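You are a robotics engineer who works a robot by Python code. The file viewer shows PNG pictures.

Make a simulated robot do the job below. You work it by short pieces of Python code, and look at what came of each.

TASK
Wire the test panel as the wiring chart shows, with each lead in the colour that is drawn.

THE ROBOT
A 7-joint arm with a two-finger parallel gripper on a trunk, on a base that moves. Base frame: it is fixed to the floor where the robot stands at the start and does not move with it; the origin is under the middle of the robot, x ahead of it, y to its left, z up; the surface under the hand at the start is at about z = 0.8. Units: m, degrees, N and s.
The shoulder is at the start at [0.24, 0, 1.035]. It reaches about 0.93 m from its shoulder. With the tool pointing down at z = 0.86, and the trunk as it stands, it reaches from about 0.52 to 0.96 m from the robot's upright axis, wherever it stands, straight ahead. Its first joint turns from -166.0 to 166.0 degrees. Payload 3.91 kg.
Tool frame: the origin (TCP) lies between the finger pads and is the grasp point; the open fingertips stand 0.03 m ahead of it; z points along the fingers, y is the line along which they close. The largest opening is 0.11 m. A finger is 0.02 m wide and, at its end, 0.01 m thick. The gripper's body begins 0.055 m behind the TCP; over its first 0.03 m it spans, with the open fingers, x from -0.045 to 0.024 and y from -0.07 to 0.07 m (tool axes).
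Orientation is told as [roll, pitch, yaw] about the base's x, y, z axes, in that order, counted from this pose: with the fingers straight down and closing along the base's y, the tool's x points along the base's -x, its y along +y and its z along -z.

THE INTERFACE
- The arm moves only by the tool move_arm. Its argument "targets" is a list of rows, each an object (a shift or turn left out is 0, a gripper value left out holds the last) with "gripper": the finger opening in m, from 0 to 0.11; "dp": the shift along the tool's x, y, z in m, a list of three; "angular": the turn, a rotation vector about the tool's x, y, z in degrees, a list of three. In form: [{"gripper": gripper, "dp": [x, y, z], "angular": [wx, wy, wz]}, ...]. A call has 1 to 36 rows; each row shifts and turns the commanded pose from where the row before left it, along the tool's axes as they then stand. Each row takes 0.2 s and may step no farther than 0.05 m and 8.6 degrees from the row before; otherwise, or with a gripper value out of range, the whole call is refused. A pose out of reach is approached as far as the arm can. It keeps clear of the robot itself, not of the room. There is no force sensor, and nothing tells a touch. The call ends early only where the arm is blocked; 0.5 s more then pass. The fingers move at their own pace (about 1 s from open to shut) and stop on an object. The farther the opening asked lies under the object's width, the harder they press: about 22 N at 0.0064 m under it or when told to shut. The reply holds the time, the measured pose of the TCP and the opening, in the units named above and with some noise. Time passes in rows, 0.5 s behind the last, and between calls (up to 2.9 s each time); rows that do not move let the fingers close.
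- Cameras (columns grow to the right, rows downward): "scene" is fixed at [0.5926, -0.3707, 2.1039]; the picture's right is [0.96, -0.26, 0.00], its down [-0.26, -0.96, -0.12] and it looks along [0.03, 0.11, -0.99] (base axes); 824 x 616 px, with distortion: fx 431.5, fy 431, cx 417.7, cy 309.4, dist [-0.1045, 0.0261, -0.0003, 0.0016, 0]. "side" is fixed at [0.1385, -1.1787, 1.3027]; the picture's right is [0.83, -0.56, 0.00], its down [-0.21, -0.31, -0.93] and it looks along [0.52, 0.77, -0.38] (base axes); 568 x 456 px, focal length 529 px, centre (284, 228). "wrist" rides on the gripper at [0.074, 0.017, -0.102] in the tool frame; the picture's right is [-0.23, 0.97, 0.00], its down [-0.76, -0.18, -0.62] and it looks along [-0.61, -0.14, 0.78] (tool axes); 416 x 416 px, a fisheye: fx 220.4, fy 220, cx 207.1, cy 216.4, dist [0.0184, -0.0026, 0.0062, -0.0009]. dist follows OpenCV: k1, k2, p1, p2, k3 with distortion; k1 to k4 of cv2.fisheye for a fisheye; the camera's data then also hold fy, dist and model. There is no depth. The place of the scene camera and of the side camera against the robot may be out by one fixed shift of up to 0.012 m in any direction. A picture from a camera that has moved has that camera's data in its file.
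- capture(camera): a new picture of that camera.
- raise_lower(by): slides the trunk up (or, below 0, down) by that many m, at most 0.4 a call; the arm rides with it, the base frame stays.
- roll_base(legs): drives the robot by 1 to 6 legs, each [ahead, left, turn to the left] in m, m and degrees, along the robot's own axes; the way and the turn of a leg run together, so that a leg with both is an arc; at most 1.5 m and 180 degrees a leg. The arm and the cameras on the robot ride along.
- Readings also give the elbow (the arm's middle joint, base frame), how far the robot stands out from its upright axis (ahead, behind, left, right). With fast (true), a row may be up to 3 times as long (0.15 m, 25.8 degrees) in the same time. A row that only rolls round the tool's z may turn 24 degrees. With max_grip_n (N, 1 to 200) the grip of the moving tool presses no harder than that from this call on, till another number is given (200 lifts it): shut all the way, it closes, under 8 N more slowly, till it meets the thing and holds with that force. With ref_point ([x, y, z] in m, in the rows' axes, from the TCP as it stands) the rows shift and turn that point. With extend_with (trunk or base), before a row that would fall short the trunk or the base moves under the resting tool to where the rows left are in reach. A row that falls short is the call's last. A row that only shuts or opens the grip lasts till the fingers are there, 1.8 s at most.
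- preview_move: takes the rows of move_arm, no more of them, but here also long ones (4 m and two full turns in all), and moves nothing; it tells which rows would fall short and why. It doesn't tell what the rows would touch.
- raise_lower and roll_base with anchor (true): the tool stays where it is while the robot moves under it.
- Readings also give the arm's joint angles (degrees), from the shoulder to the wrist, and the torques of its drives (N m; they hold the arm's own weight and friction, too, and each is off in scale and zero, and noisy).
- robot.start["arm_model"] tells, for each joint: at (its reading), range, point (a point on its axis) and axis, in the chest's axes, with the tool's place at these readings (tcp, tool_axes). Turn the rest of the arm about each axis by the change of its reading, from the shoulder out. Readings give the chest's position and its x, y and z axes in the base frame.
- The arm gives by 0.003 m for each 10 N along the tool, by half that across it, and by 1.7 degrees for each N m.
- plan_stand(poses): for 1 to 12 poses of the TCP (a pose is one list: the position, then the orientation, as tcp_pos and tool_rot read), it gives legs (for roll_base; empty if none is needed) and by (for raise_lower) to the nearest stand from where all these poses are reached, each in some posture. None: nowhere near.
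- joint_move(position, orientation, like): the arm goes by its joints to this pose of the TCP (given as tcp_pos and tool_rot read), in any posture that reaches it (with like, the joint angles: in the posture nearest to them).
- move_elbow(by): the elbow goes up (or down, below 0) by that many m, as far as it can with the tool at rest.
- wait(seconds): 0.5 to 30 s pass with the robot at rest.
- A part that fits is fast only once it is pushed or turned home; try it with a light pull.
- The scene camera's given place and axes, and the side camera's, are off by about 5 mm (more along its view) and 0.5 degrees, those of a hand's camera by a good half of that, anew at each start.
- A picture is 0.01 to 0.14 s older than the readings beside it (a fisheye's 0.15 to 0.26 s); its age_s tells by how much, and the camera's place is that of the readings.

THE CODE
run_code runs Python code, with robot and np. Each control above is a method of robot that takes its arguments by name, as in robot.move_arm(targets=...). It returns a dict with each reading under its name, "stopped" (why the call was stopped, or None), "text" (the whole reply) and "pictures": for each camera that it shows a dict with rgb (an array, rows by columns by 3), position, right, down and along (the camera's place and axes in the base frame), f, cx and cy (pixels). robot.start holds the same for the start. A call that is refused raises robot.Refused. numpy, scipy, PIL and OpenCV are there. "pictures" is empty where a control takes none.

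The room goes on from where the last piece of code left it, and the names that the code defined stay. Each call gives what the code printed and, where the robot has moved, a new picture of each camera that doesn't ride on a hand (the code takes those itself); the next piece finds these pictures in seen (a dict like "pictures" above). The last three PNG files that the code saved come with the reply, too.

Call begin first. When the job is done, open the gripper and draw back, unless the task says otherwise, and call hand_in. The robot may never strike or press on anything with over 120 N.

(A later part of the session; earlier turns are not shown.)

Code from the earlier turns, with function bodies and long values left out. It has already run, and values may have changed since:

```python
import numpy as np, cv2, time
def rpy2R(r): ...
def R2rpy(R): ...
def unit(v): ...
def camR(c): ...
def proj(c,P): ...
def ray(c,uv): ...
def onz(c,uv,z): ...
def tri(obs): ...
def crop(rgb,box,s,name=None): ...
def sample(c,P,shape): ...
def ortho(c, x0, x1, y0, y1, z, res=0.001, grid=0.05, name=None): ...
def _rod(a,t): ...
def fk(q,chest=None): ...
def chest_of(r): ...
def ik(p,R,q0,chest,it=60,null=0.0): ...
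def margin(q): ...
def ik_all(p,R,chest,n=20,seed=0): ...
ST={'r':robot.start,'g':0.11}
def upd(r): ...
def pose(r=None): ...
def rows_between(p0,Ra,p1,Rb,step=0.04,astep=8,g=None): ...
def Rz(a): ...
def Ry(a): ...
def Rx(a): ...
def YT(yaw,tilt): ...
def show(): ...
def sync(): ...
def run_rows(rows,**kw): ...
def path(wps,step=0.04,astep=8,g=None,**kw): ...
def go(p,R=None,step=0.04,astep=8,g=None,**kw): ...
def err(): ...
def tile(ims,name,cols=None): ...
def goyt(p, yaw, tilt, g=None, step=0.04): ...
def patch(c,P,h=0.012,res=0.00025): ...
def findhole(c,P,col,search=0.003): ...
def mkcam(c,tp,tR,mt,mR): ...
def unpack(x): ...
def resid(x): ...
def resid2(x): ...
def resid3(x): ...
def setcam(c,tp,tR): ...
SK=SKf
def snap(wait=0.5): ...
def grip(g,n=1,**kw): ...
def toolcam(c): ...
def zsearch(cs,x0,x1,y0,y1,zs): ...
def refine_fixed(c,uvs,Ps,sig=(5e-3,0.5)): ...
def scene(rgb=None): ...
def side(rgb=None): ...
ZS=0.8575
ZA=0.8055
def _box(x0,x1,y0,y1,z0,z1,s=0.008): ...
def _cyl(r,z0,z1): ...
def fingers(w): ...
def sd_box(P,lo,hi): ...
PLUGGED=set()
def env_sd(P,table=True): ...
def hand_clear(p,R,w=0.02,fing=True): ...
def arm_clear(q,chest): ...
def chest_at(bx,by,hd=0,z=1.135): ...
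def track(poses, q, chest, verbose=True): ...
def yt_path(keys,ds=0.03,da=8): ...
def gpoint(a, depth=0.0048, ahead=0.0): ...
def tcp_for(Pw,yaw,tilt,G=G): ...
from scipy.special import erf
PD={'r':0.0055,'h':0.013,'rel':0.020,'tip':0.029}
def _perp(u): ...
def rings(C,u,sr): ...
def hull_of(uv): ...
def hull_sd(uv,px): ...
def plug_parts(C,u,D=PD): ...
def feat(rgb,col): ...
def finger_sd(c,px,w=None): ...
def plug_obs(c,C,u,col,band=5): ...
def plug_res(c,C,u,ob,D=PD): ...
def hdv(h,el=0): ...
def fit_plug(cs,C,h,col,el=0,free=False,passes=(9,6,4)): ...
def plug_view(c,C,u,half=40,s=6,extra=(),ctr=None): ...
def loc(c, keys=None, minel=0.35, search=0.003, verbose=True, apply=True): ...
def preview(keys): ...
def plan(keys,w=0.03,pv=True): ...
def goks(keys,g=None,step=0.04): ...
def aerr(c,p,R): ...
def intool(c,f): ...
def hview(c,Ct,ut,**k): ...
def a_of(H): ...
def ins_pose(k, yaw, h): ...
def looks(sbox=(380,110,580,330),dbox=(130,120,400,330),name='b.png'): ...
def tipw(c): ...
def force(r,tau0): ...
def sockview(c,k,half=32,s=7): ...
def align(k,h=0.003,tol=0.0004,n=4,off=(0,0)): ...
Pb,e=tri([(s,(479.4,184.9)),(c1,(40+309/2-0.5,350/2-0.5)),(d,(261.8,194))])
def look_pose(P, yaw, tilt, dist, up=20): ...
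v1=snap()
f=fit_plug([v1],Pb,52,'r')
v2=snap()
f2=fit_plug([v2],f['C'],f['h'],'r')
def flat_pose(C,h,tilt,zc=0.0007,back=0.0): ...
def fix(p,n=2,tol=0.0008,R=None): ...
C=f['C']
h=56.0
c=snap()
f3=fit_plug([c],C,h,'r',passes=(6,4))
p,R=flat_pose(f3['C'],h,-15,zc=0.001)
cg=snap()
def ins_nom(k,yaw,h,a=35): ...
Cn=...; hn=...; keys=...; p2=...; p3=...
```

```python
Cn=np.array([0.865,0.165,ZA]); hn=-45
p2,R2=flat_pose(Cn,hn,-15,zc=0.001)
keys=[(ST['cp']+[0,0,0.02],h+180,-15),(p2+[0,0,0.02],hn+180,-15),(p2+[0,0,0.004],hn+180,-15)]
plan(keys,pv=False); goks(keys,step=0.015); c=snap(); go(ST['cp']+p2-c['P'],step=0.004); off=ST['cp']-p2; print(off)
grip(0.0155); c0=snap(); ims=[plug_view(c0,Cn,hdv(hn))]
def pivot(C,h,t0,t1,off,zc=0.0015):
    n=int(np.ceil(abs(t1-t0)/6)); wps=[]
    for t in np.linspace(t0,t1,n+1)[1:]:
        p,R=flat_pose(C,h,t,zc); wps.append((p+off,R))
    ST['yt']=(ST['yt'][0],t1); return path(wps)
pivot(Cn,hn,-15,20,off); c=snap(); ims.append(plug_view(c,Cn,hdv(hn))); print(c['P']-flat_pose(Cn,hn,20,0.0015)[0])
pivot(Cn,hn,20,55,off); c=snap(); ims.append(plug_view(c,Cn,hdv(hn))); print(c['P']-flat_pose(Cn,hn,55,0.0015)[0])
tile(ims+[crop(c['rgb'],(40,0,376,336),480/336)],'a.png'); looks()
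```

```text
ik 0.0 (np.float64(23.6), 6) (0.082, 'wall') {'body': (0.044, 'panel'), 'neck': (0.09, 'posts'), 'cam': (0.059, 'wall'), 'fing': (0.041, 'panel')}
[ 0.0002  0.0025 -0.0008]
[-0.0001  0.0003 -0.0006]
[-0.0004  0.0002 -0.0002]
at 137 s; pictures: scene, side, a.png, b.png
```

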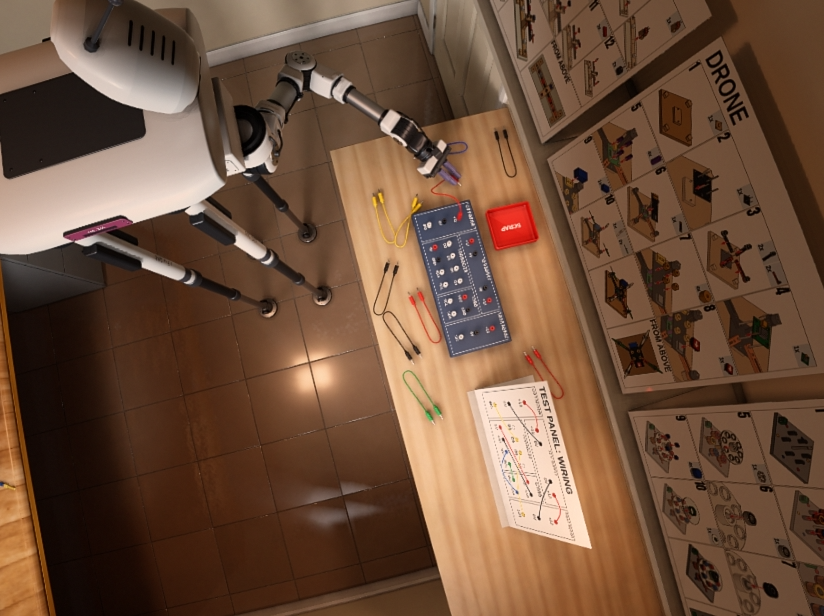

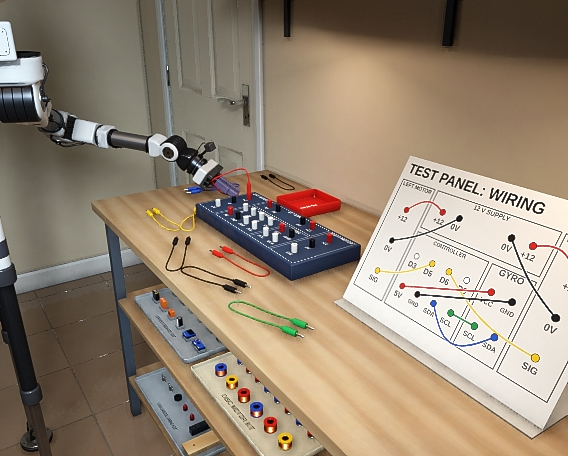

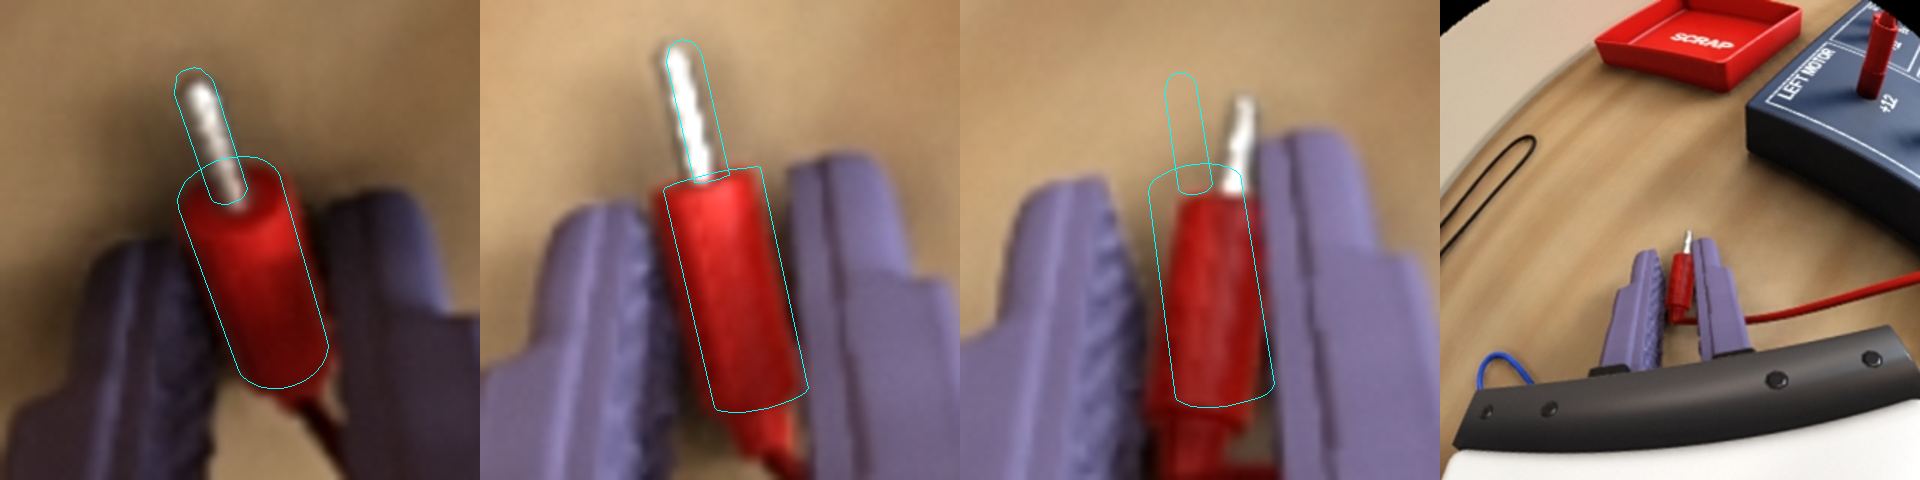

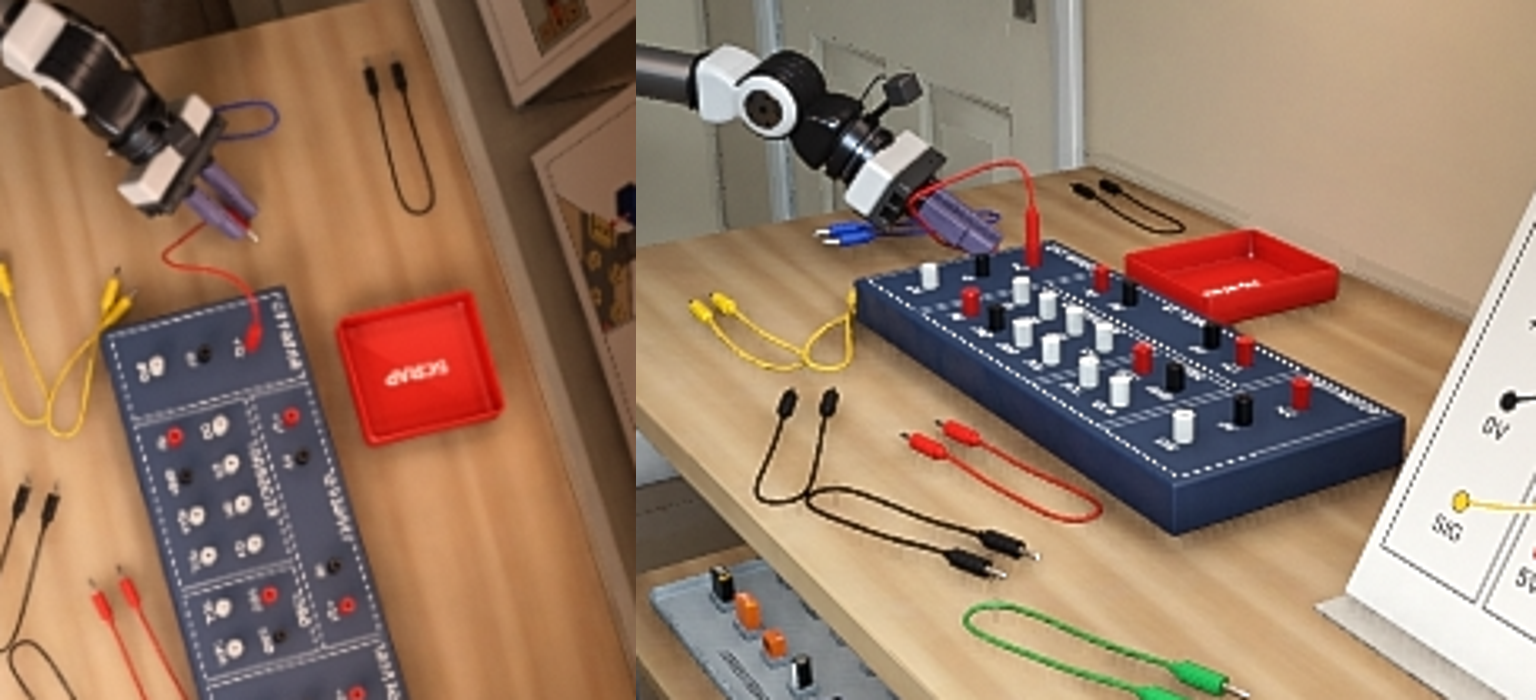

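```python
def fit_axial(c,C,u,col,rng=0.008):
    # 1-DOF fit along the axis from the body's front edge (colour against not-colour), on the left half and middle
    F=feat(c['rgb'],col); best=[]
    ss=np.arange(-rng,rng,0.0001)
    pp=plug_parts(C,u); m=proj(c,C+u*0.013)[0]
    X,Y=np.meshgrid(np.arange(int(m[0])-22,int(m[0])+22),np.arange(int(m[1])-24,int(m[1])+24)); px=np.stack([X.ravel(),Y.ravel()],1).astype(float); Fv=F[Y.ravel(),X.ravel()]
    lane=hull_sd(proj(c,rings(C,u,[(0.013-rng-0.003,0.0032),(0.013+rng+0.002,0.0032)])),px)<0
    ok=lane&(finger_sd(c,px)>0.5); px=px[ok];Fv=Fv[ok]
    for s in ss:
        sd=hull_sd(proj(c,plug_parts(C+u*s,u)[0]),px); m=0.5-0.5*erf(sd/1.1); best.append(np.corrcoef(m,Fv)[0,1] if m.std()>0 else 0)
    i=int(np.nanargmax(best)); return ss[i],best[i]
def held_from_table(c,C,col):
    # plug lying flat, squared by the closed fingers
    u=np.cross(c['R'][:,1],[0,0,1.]); u=unit(u)*np.sign(u@c['R'][:,2])
    C=np.array(C,float); C[2]=ZA; y=c['R'][:,1]*[1,1,0]; C=C-y*((C-c['P'])@c['R'][:,1])/(y@c['R'][:,1])
    s,q=fit_axial(c,C,u,col); C=C+u*s
    Ct,ut=c['R'].T@(C-c['P']),c['R'].T@u; print('axial %.1f q %.2f'%(s*1e3,q),'Ct',Ct.round(4),'depth %.1f'%(((Ct-[-0.01,0,0.03])@[ut[2],0,-ut[0]])*1e3),'ahead %.1f'%(((Ct-[-0.01,0,0.03])@ut)*1e3))
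    return {'C':Ct,'u':ut,'ref':c,'col':col}
go(ST['cp']-hdv(hn)*0.0025+[0,0,-0.0007]); Cn=Cn-hdv(hn)*0.003
grip(0.0); c=snap(); print(c['w']); H=held_from_table(c,Cn,'r'); ims=[hview(c,H['C'],H['u'])]
go(ST['cp']+[0,0,0.03],step=0.01); c=snap(); ims.append(hview(c,H['C'],H['u'])); tile(ims,'a.png')
```

```text
0.0106
axial -8.0 q 0.92 Ct [-0.01    0.      0.0207] depth 5.4 ahead -7.7
at 141 s; pictures: scene, side, a.png
```

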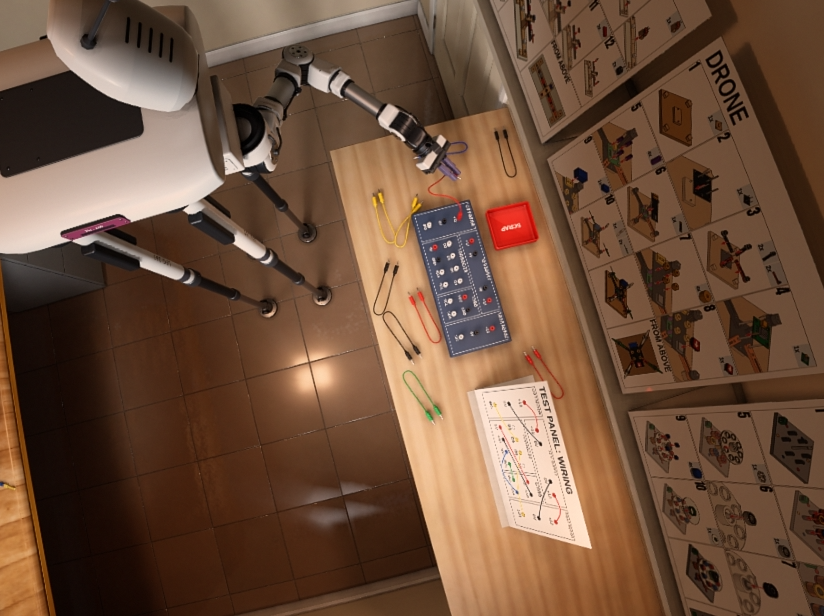

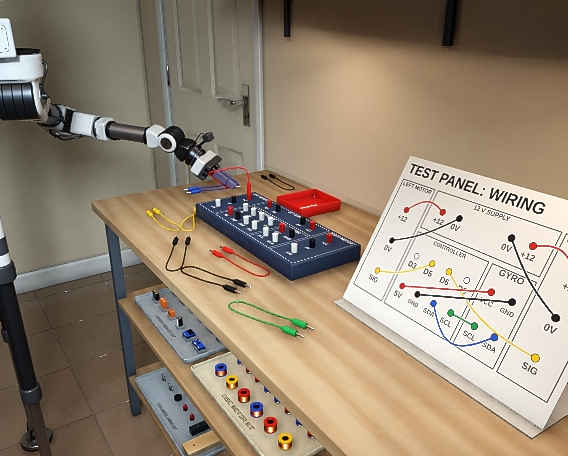

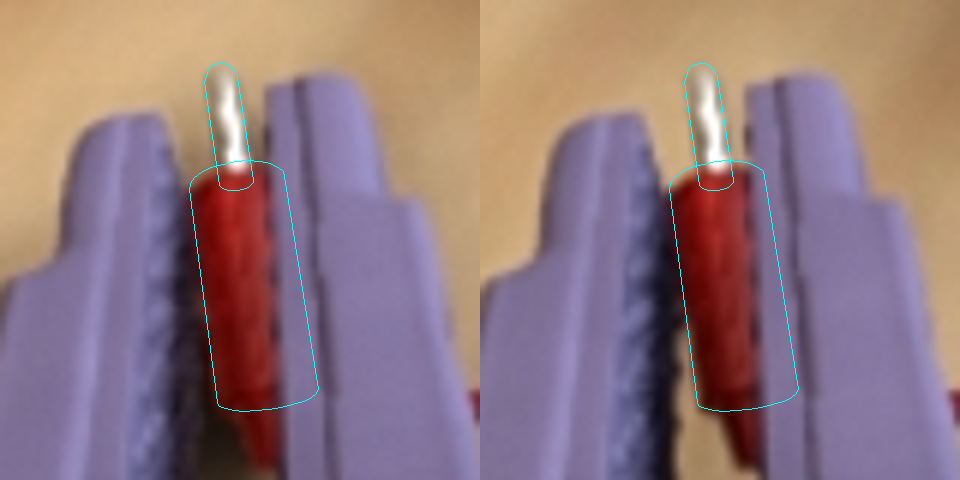

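```python
s_,q_=fit_axial(c,c['P']+c['R']@H['C'],c['R']@H['u'],'r',0.005); print(s_,q_); H['C']=H['C']+H['u']*s_
a=a_of(H); p1,R1=ins_pose('S12L',10,0.02)
keys=[([0.90,0.13,0.92],120,25),([0.92,0.05,0.95],70,-10),([0.89,-0.05,0.95],20,-30),(p1,10,-a)]
plan(keys,w=0.011); goks(keys,step=0.02); c=snap(); loc(c); show()
tile([sockview(c,'S12L',half=40,s=6),crop(c['rgb'],(40,0,376,336),480/336)],'a.png'); looks()
```

```text
-0.0012999999999999904 0.9615823333178509
ik 0.0 (np.float64(23.7), 6) (0.136, 'wall') {'body': (0.07, 'table'), 'neck': (0.107, 'table'), 'cam': (0.084, 'posts'), 'fing': (0.029, 'posts')}
every row is in reach
loc 9 [-0.02 -0.5  -0.25  0.02  0.    0.06] rms px 0.25
t 148.4 p [ 0.8272 -0.06    0.9169] rot [0.0, -34.8, 9.9] w 0.0106 q [-6.1, 107.5, 112.3, 102.8, 111.9, 75.5, 67.3] elb [0.6792, 0.2491, 1.2295] chest [0.2308, 0.2475, 1.1336]
at 148 s; pictures: scene, side, a.png, b.png
```

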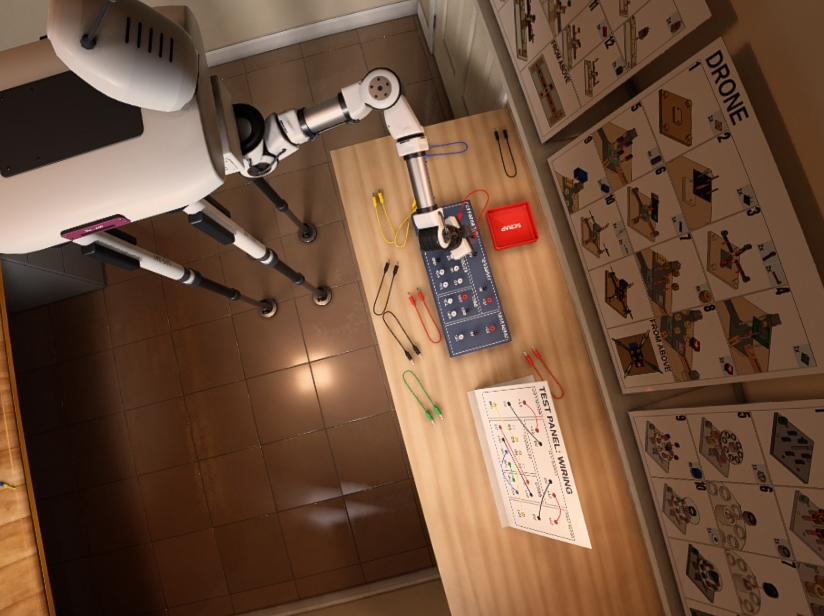

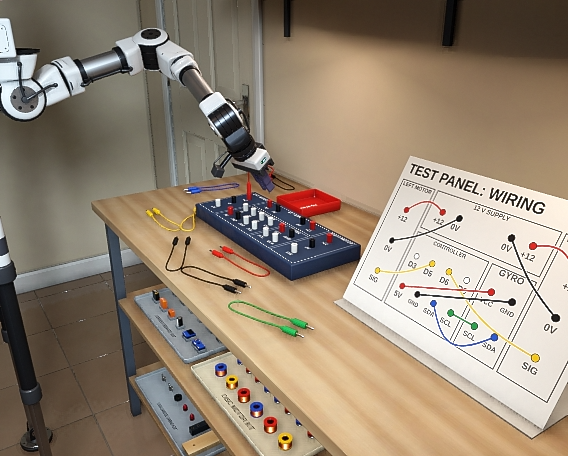

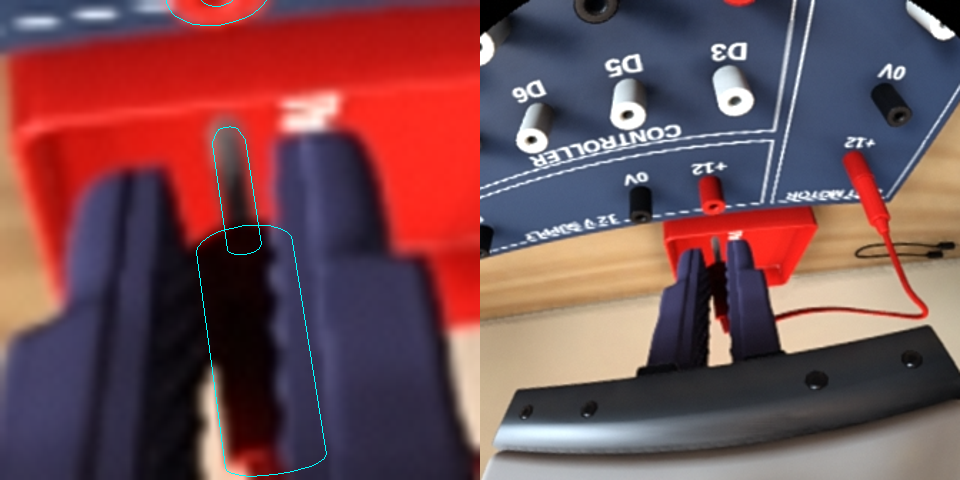

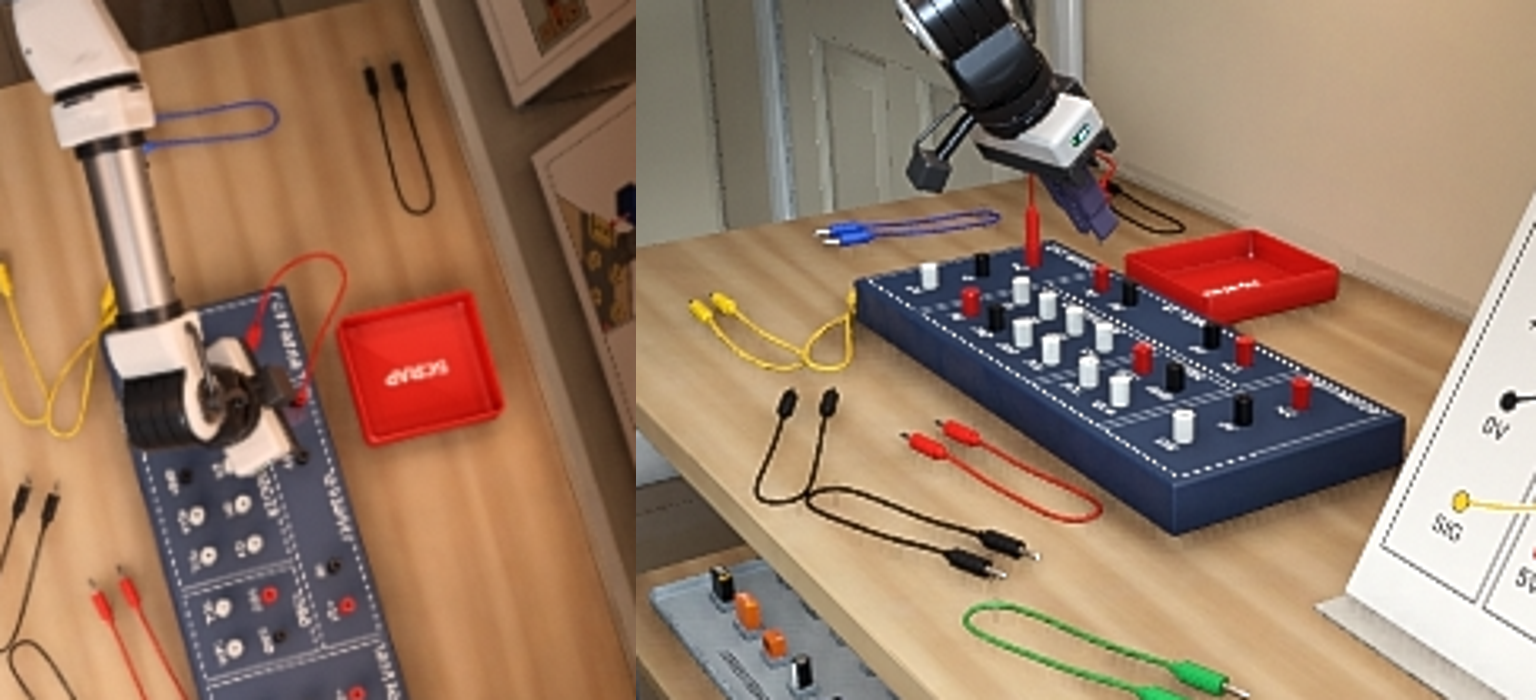

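```python
H['C']=H['C']+H['u']*0.0006
def push(k,dzs,tau0,fmax=18,ims=None,verbose=True):
    S=np.array([SK[k][0],SK[k][1],ZS])
    for dz in dzs:
        go(ST['cp']+[0,0,-dz],step=0.002); c=snap(); loc(c,verbose=False); F=force(ST['r'],tau0); d=(tipw(c)-S)*1e3
        if verbose: print('  tip',d.round(1),'F',F.round(1))
        if ims is not None: ims.append(sockview(c,k,half=38,s=5))
        if F[2]>fmax: break
    return c,d,F
def tare(): return np.mean([upd(robot.wait(seconds=0.5))['joint torques'] for i in range(2)],0)
k='S12L'; go(ST['cp']+[0,0,-0.014],step=0.01); c=align(k,tol=0.0006); ims=[sockview(c,k,half=38,s=5)]; tau0=tare()
c,d,F=push(k,[0.005,0.004,0.004],tau0,fmax=6,ims=ims); tile(ims,'a.png')
```

```text
tip err [ 1.05  2.07 -2.42] axis [-0. -0. -1.]
tip err [ 0.31 -0.01 -0.44] axis [ 0.    -0.001 -1.   ]
  tip [ 0.   0.2 -0.9] F [1.4 0.4 1.5]
  tip [ 1.4  0.9 -5.2] F [ 4.8 -0.   2.6]
  tip [ 1.4  0.7 -9.2] F [4.2 2.2 2.8]
at 156 s; pictures: scene, side, a.png
```

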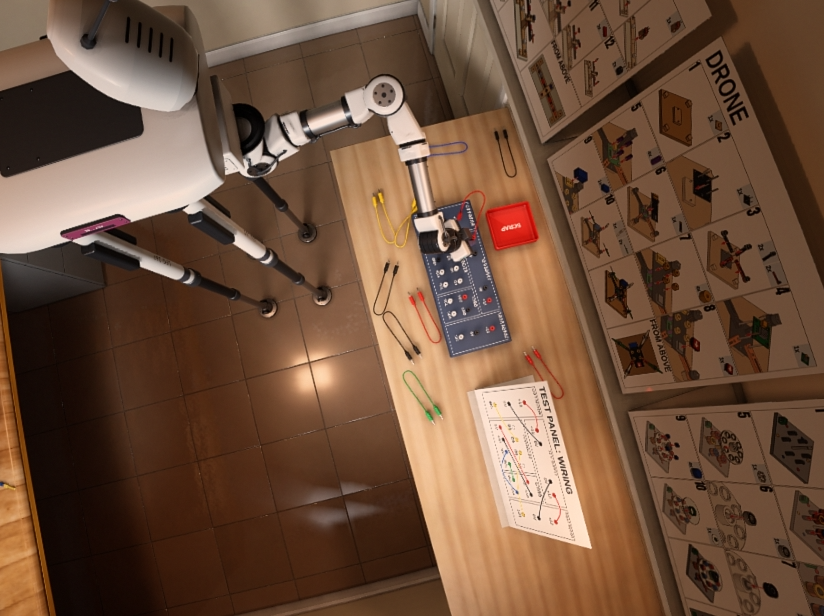

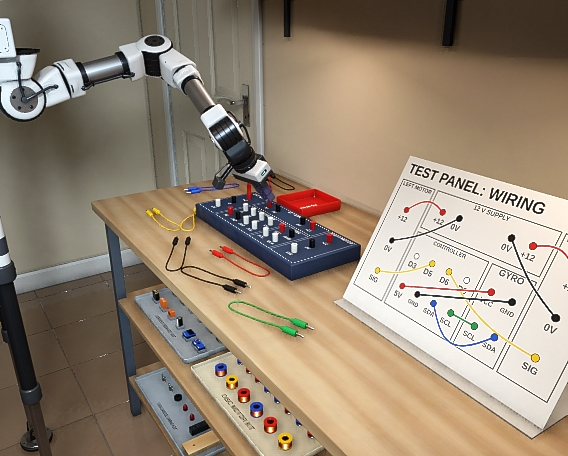

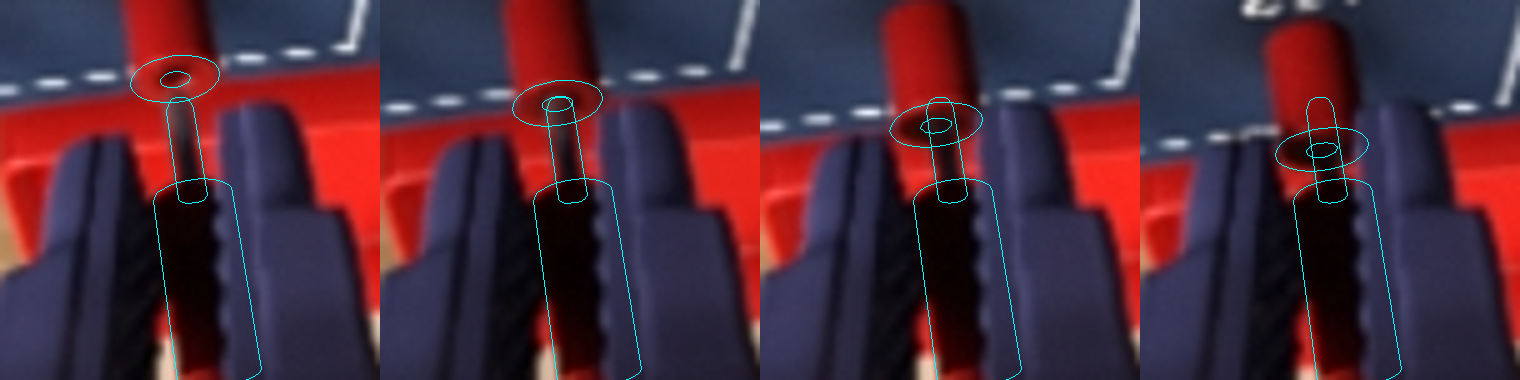

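```python
go(ST['cp']+[0.001,0.0005,0]); grip(0.016); c=snap(); ims=[sockview(c,k,half=38,s=5)]
go(ST['cp']+[0,0,0.008],step=0.004); tau0=tare(); grip(0.0); H['C']=H['C']+H['u']*0.008
c=snap(); loc(c,verbose=False); print(c['w'],(tipw(c)-[*SK[k][:2],ZS])*1e3); ims.append(sockview(c,k,half=38,s=5))
c,d,F=push(k,[0.005,0.003,0.003,0.002,0.002,0.002],tau0,fmax=17); ims.append(sockview(c,k,half=38,s=5))
tile(ims,'a.png')
```

```text
0.0109 [  1.5322   0.3822 -10.1337]
  tip [  1.6   0.6 -11.3] F [-0.2  0.9  8. ]
  tip [  1.6   0.4 -12.4] F [ 2.3  1.7 11.4]
  tip [  1.3   0.6 -15.7] F [-0.3  2.4 10.4]
  tip [  1.4   0.6 -16.8] F [-0.3  2.8 12. ]
  tip [  1.4   0.5 -17.1] F [-0.5  3.3 15.2]
  tip [  1.5   0.4 -17.1] F [-1.1  3.8 19.2]
at 167 s; pictures: scene, side, a.png
```

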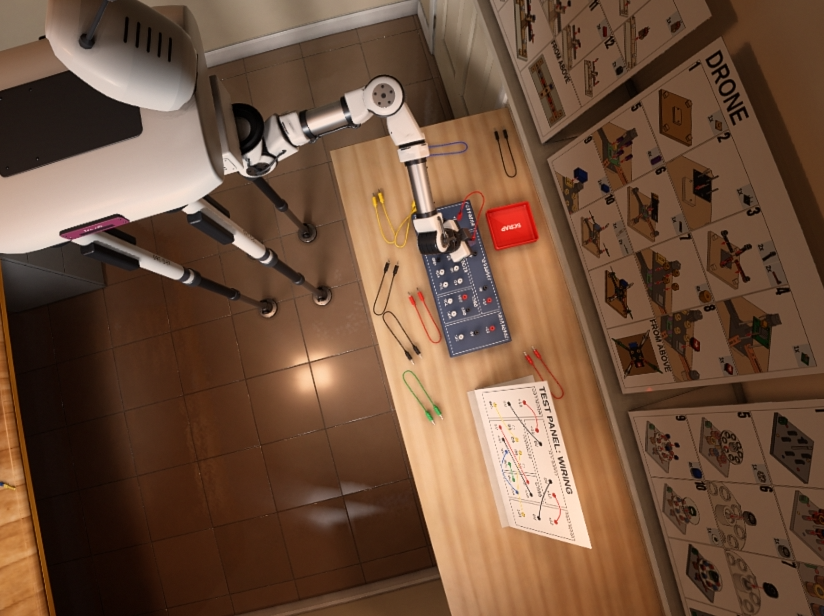

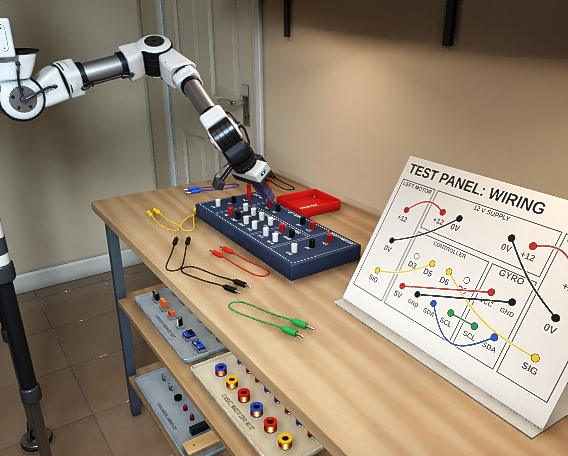

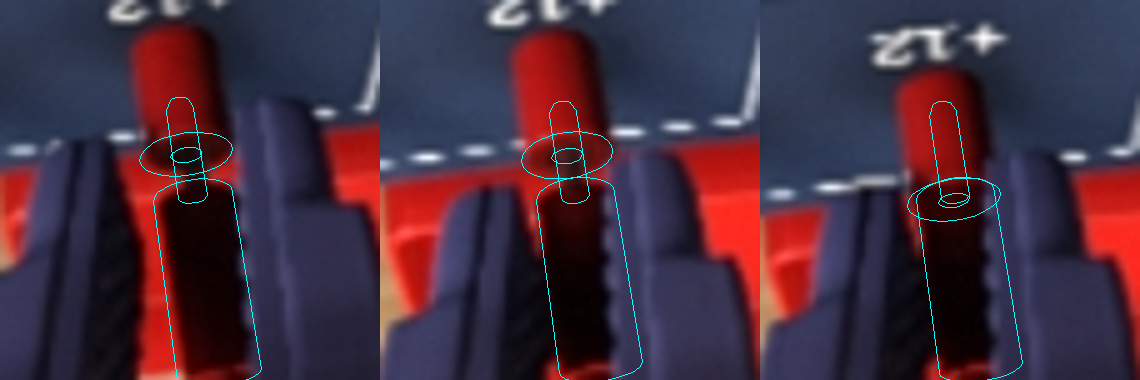

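```python
def finish(k,d,F,tau0,back=0.05,g=0.022):
    up=F[2]/2150+0.0022
    c,d2,F2=push(k,[-up],tau0); ok=abs(d2[2]-d[2])<0.8
    print('pull test: moved %.1f mm at %.1f N'%(d2[2]-d[2],F2[2]),'OK' if ok else 'CHECK')
    go(ST['cp']+[0,0,-0.003],step=0.003); grip(g); PLUGGED.add(k)
    go(ST['cp']-ST['cR'][:,2]*back,step=0.015); return snap()
c1=finish(k,d,F,tau0)
goyt(ST['cp']+[-0.06,-0.03,0.07],10,-20); c2=snap(); show()
tile([crop(x['rgb'],(40,0,376,336),1.6) for x in (c1,c2)],'a.png'); looks()
```

```text
tip [  0.7   0.4 -17.1] F [ 3.  -1.7 -2.6]
pull test: moved 0.1 mm at -2.6 N OK
t 173.4 p [ 0.7424 -0.0947  0.998 ] rot [0.2, -19.9, 9.9] w 0.0216 q [-6.8, 108.6, 96.2, 104.8, 92.5, 85.6, 71.9] elb [0.6737, 0.2499, 1.2493] chest [0.2323, 0.2468, 1.1344]
at 173 s; pictures: scene, side, a.png, b.png
```

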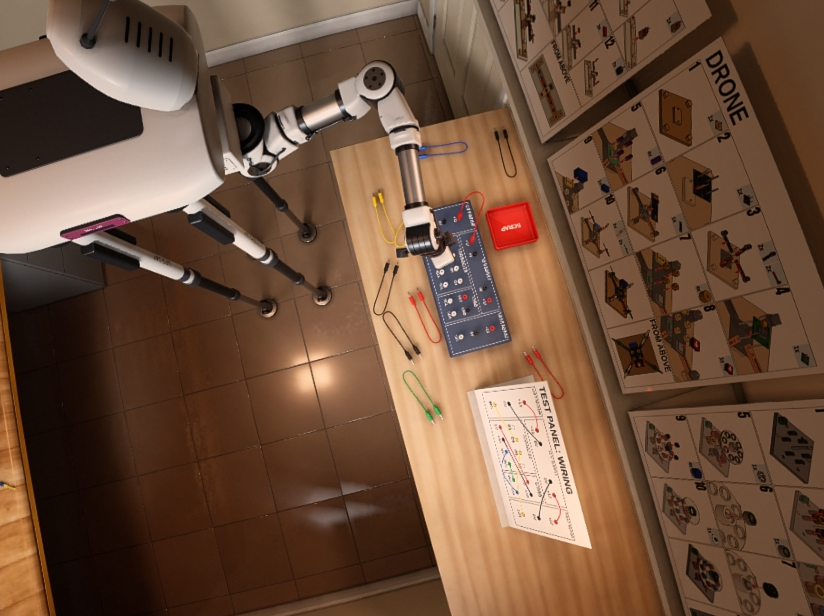

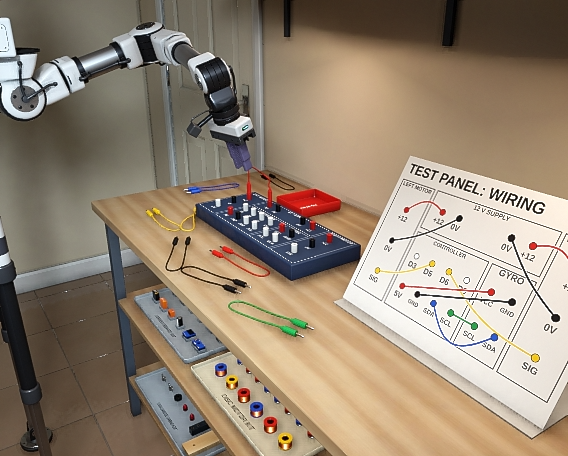

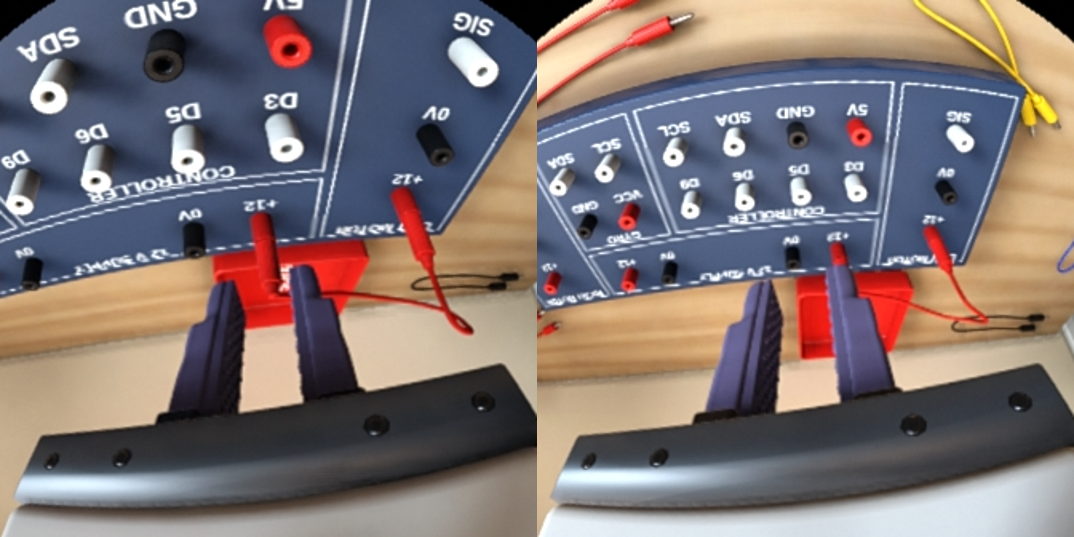

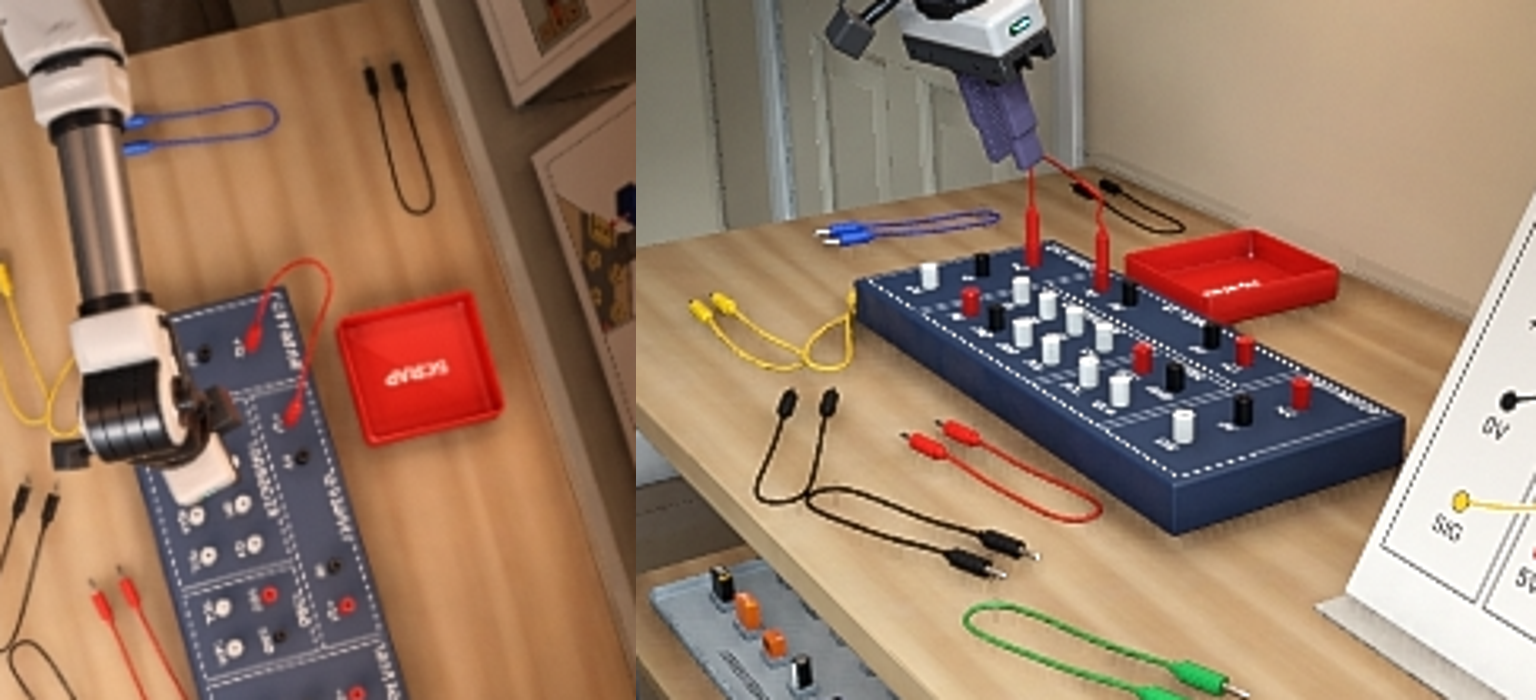

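```python
CAB={}
def cab_pts():
    out=[]
    for v in CAB.values():
        v=np.array(v,float)
        for a_,b_ in zip(v[:-1],v[1:]): out+=[a_+(b_-a_)*t for t in np.linspace(0,1,max(2,int(np.linalg.norm(b_-a_)/0.008)))]
    return np.array(out)
_env0=env_sd
def env_sd(P,table=True):
    o=_env0(P,table)
    if CAB:
        from scipy.spatial import cKDTree
        o['cable']=cKDTree(cab_pts()).query(P)[0]-0.002
    return o
s=scene()
ap,e=tri([(s,(380+312/3.182,110+260/3.182)),(c1,(40+470/1.6,330/1.6)),(c2,(40+(985-537)/1.6,320/1.6))]); print(ap,e)
CAB['r1']=[[0.8325,0.027,0.89],[0.84,0.05,0.94],ap,[0.88,0.03,0.92],[0.847,-0.056,0.89]]
keys=[([0.74,0.10,1.04],60,0),([0.82,0.28,1.0],150,10),([0.97,0.26,0.90],180,30),([1.025,0.25,0.875],180,30)]
plan(keys); goks(keys,g=0.0); c=snap(); show()
fB=fit_plug([c],[1.040,0.282],88,'k'); fA=fit_plug([c],[1.070,0.282],88,'k'); print(fA,fB)
tile([ortho(c,0.98,1.14,0.16,0.34,0.8025,0.0003,0.02),crop(c['rgb'],(40,0,376,336),1.6)],'a.png')
```

```text
[0.8944 0.078  0.906 ] [array([-2.6, -1.5]), array([-5.7, -3.9]), array([-0.5,  4.6])]
ik 0.0 (np.float64(19.4), 2) (0.127, 'wall') {'body': (0.092, 'wall'), 'neck': (0.101, 'wall'), 'cam': (0.049, 'wall'), 'fing': (0.061, 'wall')}
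every row is in reach
t 180.8 p [1.0253 0.2464 0.8747] rot [0.0, 29.9, -179.9] w 0.0002 q [-38.6, 94.0, 107.2, 80.1, 106.9, 52.6, -51.3] elb [0.6311, 0.4416, 1.1494] chest [0.231, 0.2473, 1.132]
{'C': array([1.0711, 0.282 , 0.8055]), 'u': array([0.0523, 0.9986, 0.    ]), 'h': np.float64(87.00334733752291), 'el': np.float64(0.0), 'rms': 0.12206008993693507, 'col': 'k'} {'C': array([1.0415, 0.2834, 0.8055]), 'u': array([0.0529, 0.9986, 0.    ]), 'h': np.float64(86.96860917889809), 'el': np.float64(0.0), 'rms': 0.10729125592721603, 'col': 'k'}
at 181 s; pictures: scene, side, a.png
```

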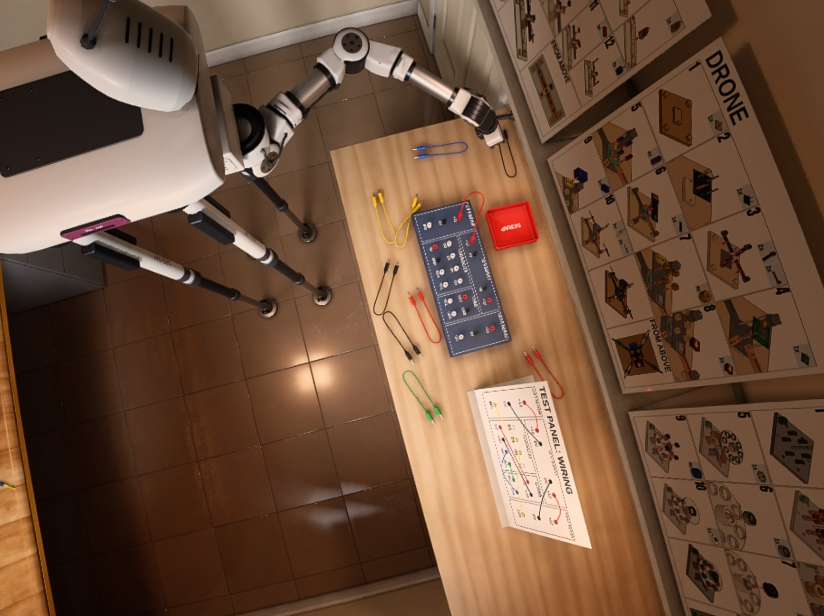

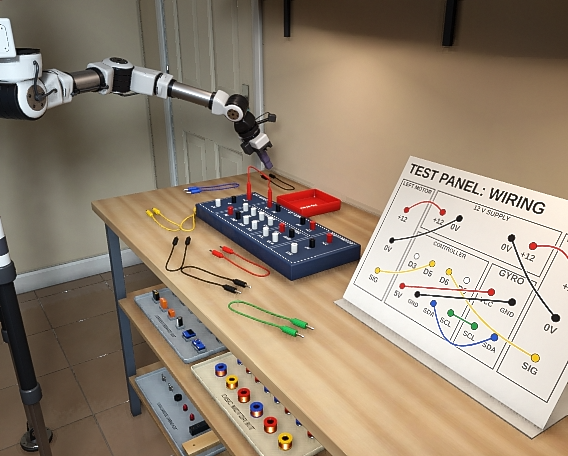

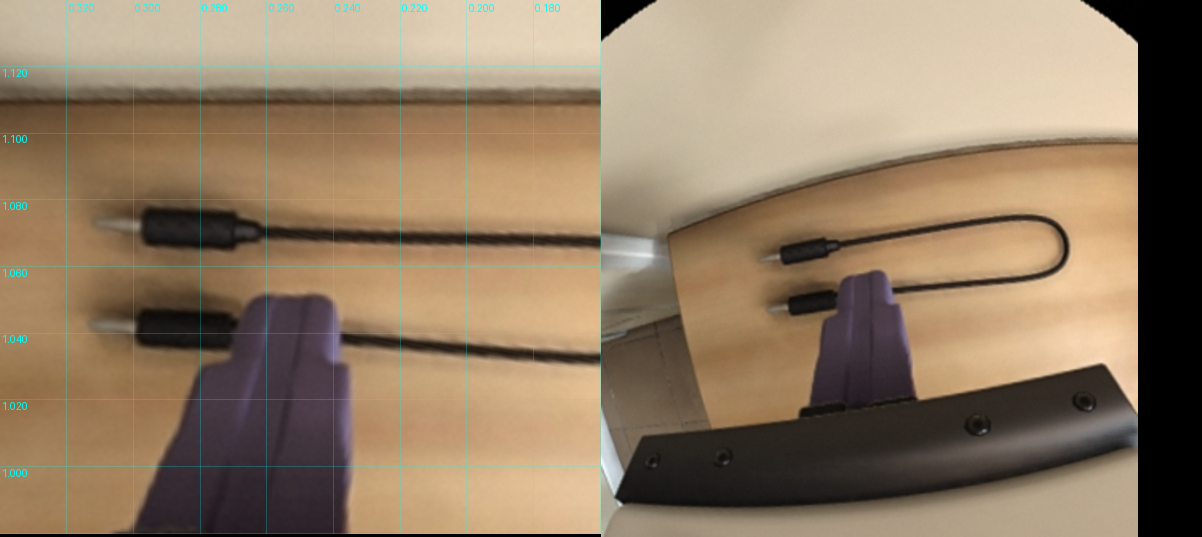

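```python
R=YT(180,30); cor=R@[-0.01,0,0.03]
p=np.array([1.050,0.254,0.805])-cor; go(p+[0,0,0.02],R,step=0.02); go(p,R,step=0.01); c=snap(); print(c['P']-p)
go(ST['cp']+(p-c['P'])+[0,0,-0.0042],step=0.004); c=snap(); print((c['P']+c['R']@[-0.01,0,0.03]))
go(ST['cp']+[-0.075,0,0],step=0.012); go(ST['cp']+[0.008,0,0.0],step=0.01); go(ST['cp']+[0.0,0,0.07],step=0.02); c=snap()
tile([ortho(c,0.92,1.12,0.10,0.36,0.8035,0.0004,0.02),crop(c['rgb'],(40,0,376,336),1.5)],'a.png')
```

```text
[-0.0018 -0.0018 -0.0007]
[1.0504 0.254  0.8   ]
at 189 s; pictures: scene, side, a.png
```

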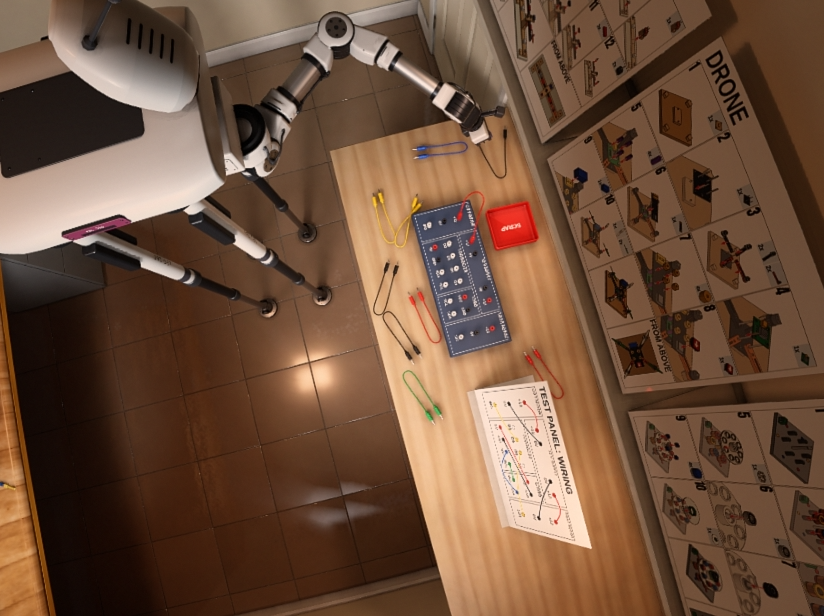

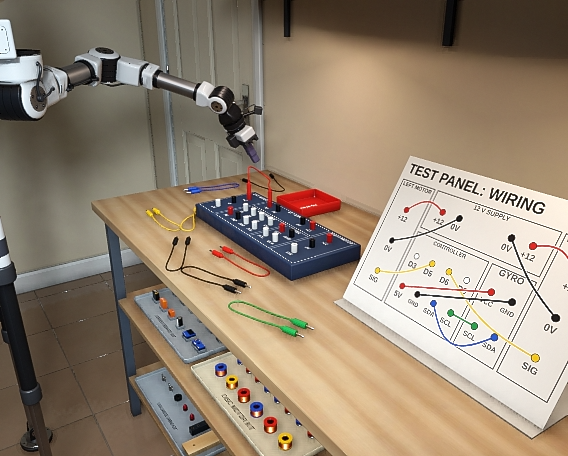

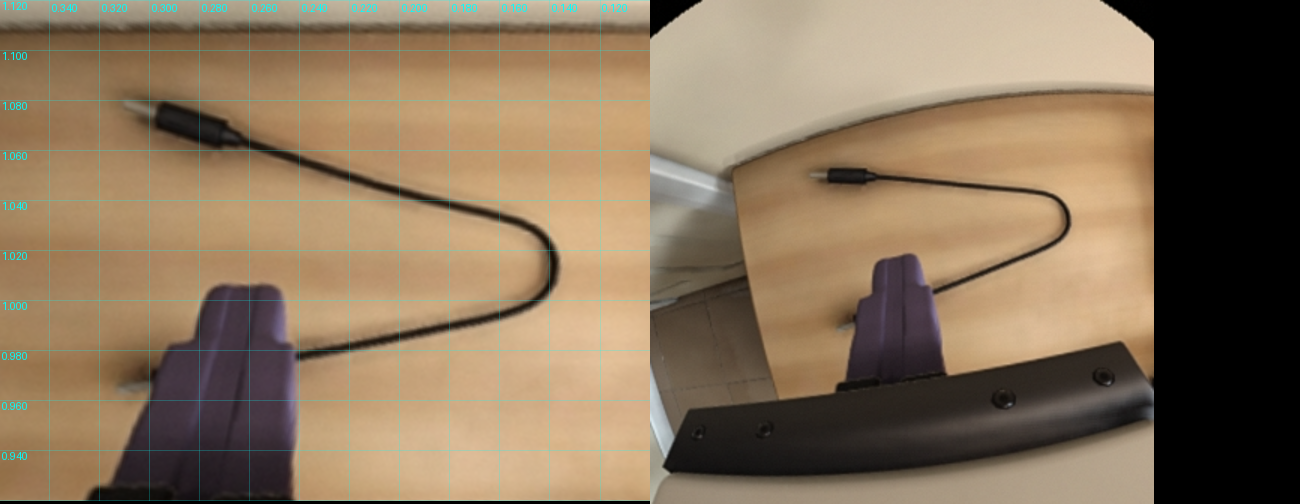

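```python
lib6 = r'''
def yaw_near(y,ref=None):
    ref=ST['yt'][0] if ref is None else ref; return y+360*np.round((ref-y)/360)
def descend(f,tilt,w=0.021,yaw=None,hover=0.02,views=None,back=0.0):
    # from a hover above the flat plug down to the grip pose; refits on the way; leaves the fingers open
    col=f['col']; h=f['h']
    p,R=flat_pose(f['C'],h,tilt,back=back); go(p+[0,0,hover],R,step=0.02,g=w); c=snap(); ST['yt']=(yaw_near(h+180),tilt)
    try: f=fit_plug([c],f['C'],h,col,passes=(7,5,4))
    except Exception as e: print('fit failed',e)
    print('hover fit',f['C'].round(4),round(f['h'],1),round(f['rms'],2))
    if views is not None: views.append(plug_view(c,f['C'],f['u']))
    if abs(f['h']-h)>12: raise RuntimeError('heading differs')
    off=ST['cp']-c['P']; h=f['h']
    p,R=flat_pose(f['C'],h,tilt,back=back); go(p+off+[0,0,0.005],R,step=0.008); c=snap(); ST['yt']=(yaw_near(h+180),tilt)
    off=0.3*off+0.7*(ST['cp']-c['P']); go(p+off,R,step=0.004); c=snap()
    zc=min((c['P']+c['R']@[x,0,0.03])[2] for x in(-.01,.01))
    if zc>0.8012: go(ST['cp']+[0,0,0.8004-zc]); c=snap(); zc=min((c['P']+c['R']@[x,0,0.03])[2] for x in(-.01,.01))
    print('corner z %.4f'%zc,'err',((c['P']-p)*1e3).round(1))
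    if views is not None: views.append(plug_view(c,f['C'],f['u']))
    return f,c
def carry_flat(C1,h1,tilt,lift=0.025,via=()):
    # held flat plug to C1 with heading h1 (not wrapped), set down
    y0=ST['yt'][0]; p2,R2=flat_pose(C1,h1,tilt,zc=0.001)
    keys=[(ST['cp']+[0,0,lift],y0,tilt)]+list(via)+[(p2+[0,0,lift],h1+180,tilt),(p2+[0,0,0.004],h1+180,tilt)]
    return keys,p2
def set_pivot(Cn,hn,t0,p2,col,t1=55,views=None):
    c=snap(); go(ST['cp']+p2-c['P'],step=0.004); off=ST['cp']-p2
    grip(0.0142); pivot(Cn,hn,t0,t1,off,zc=0.0012); c=snap(); p,R=flat_pose(Cn,hn,t1,0.0005); go(ST['cp']+p-c['P'])
    return regrip(Cn,col,views)
def regrip(Cn,col,views=None,n=3):
    for i in range(n):
        grip(0.0); c=snap(); Hh=held_from_table(c,Cn,col); ah=(Hh['C']-[-0.01,0,0.03])@Hh['u']; print('w',c['w'])
        if views is not None: views.append(hview(c,Hh['C'],Hh['u']))
        if -0.0035<ah<0.005 or i==n-1 or c['w']<0.009: break
        Cn=c['P']+c['R']@Hh['C']; grip(0.0142); go(ST['cp']+(c['R']@Hh['u'])*(ah-0.0005),step=0.004)
    return Hh
'''
open('lib6.py','w').write(lib6); exec(lib6)
_fa=fit_axial
def fit_axial(c,C,u,col,rng=0.008):
    s,q=_fa(c,C,u,col,rng)
    if abs(s)>rng*0.7:
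        s2,q=_fa(c,C+u*s,u,col,rng); s+=s2
    return s,q
keys=[([0.971,0.25,0.89],282,0)]; plan(keys); goks(keys,g=0.024); c=snap(); f=fit_plug([c],[0.971,0.284],102,'k'); print(f)
vs=[plug_view(c,f['C'],f['u'])]; f,c=descend(f,0,w=0.024,views=vs); grip(0.0); print(ST['r']['width']); tile(vs,'a.png')
Cn=np.array([0.87,0.19,ZA]); hn=-40
keys,p2=carry_flat(Cn,hn,0,via=[([0.90,0.28,0.86],200,0)]); plan(keys+[(flat_pose(Cn,hn,55)[0],hn+180,55)],w=0.011)
```

```text
ik 0.0 (np.float64(28.4), 6) (0.078, 'wall') {'body': (0.061, 'wall'), 'neck': (0.093, 'wall'), 'cam': (0.062, 'wall'), 'fing': (0.104, 'wall')}
every row is in reach
{'C': array([0.9725, 0.2896, 0.8055]), 'u': array([-0.1029,  0.9947,  0.    ]), 'h': np.float64(95.90592376149337), 'el': np.float64(0.0), 'rms': 0.37726079523930667, 'col': 'k'}
hover fit [0.9732 0.2913 0.8055] 93.7 0.32
corner z 0.8001 err [ 0.3  0.4 -0.6]
0.0109
ik 0.0 (np.float64(31.3), 4) (0.075, 'wall') {'body': (0.021, 'table'), 'neck': (0.053, 'table'), 'cam': (0.038, 'cable'), 'fing': (0.089, 'panel')}
every row is in reach
at 197 s; pictures: scene, side, a.png
```

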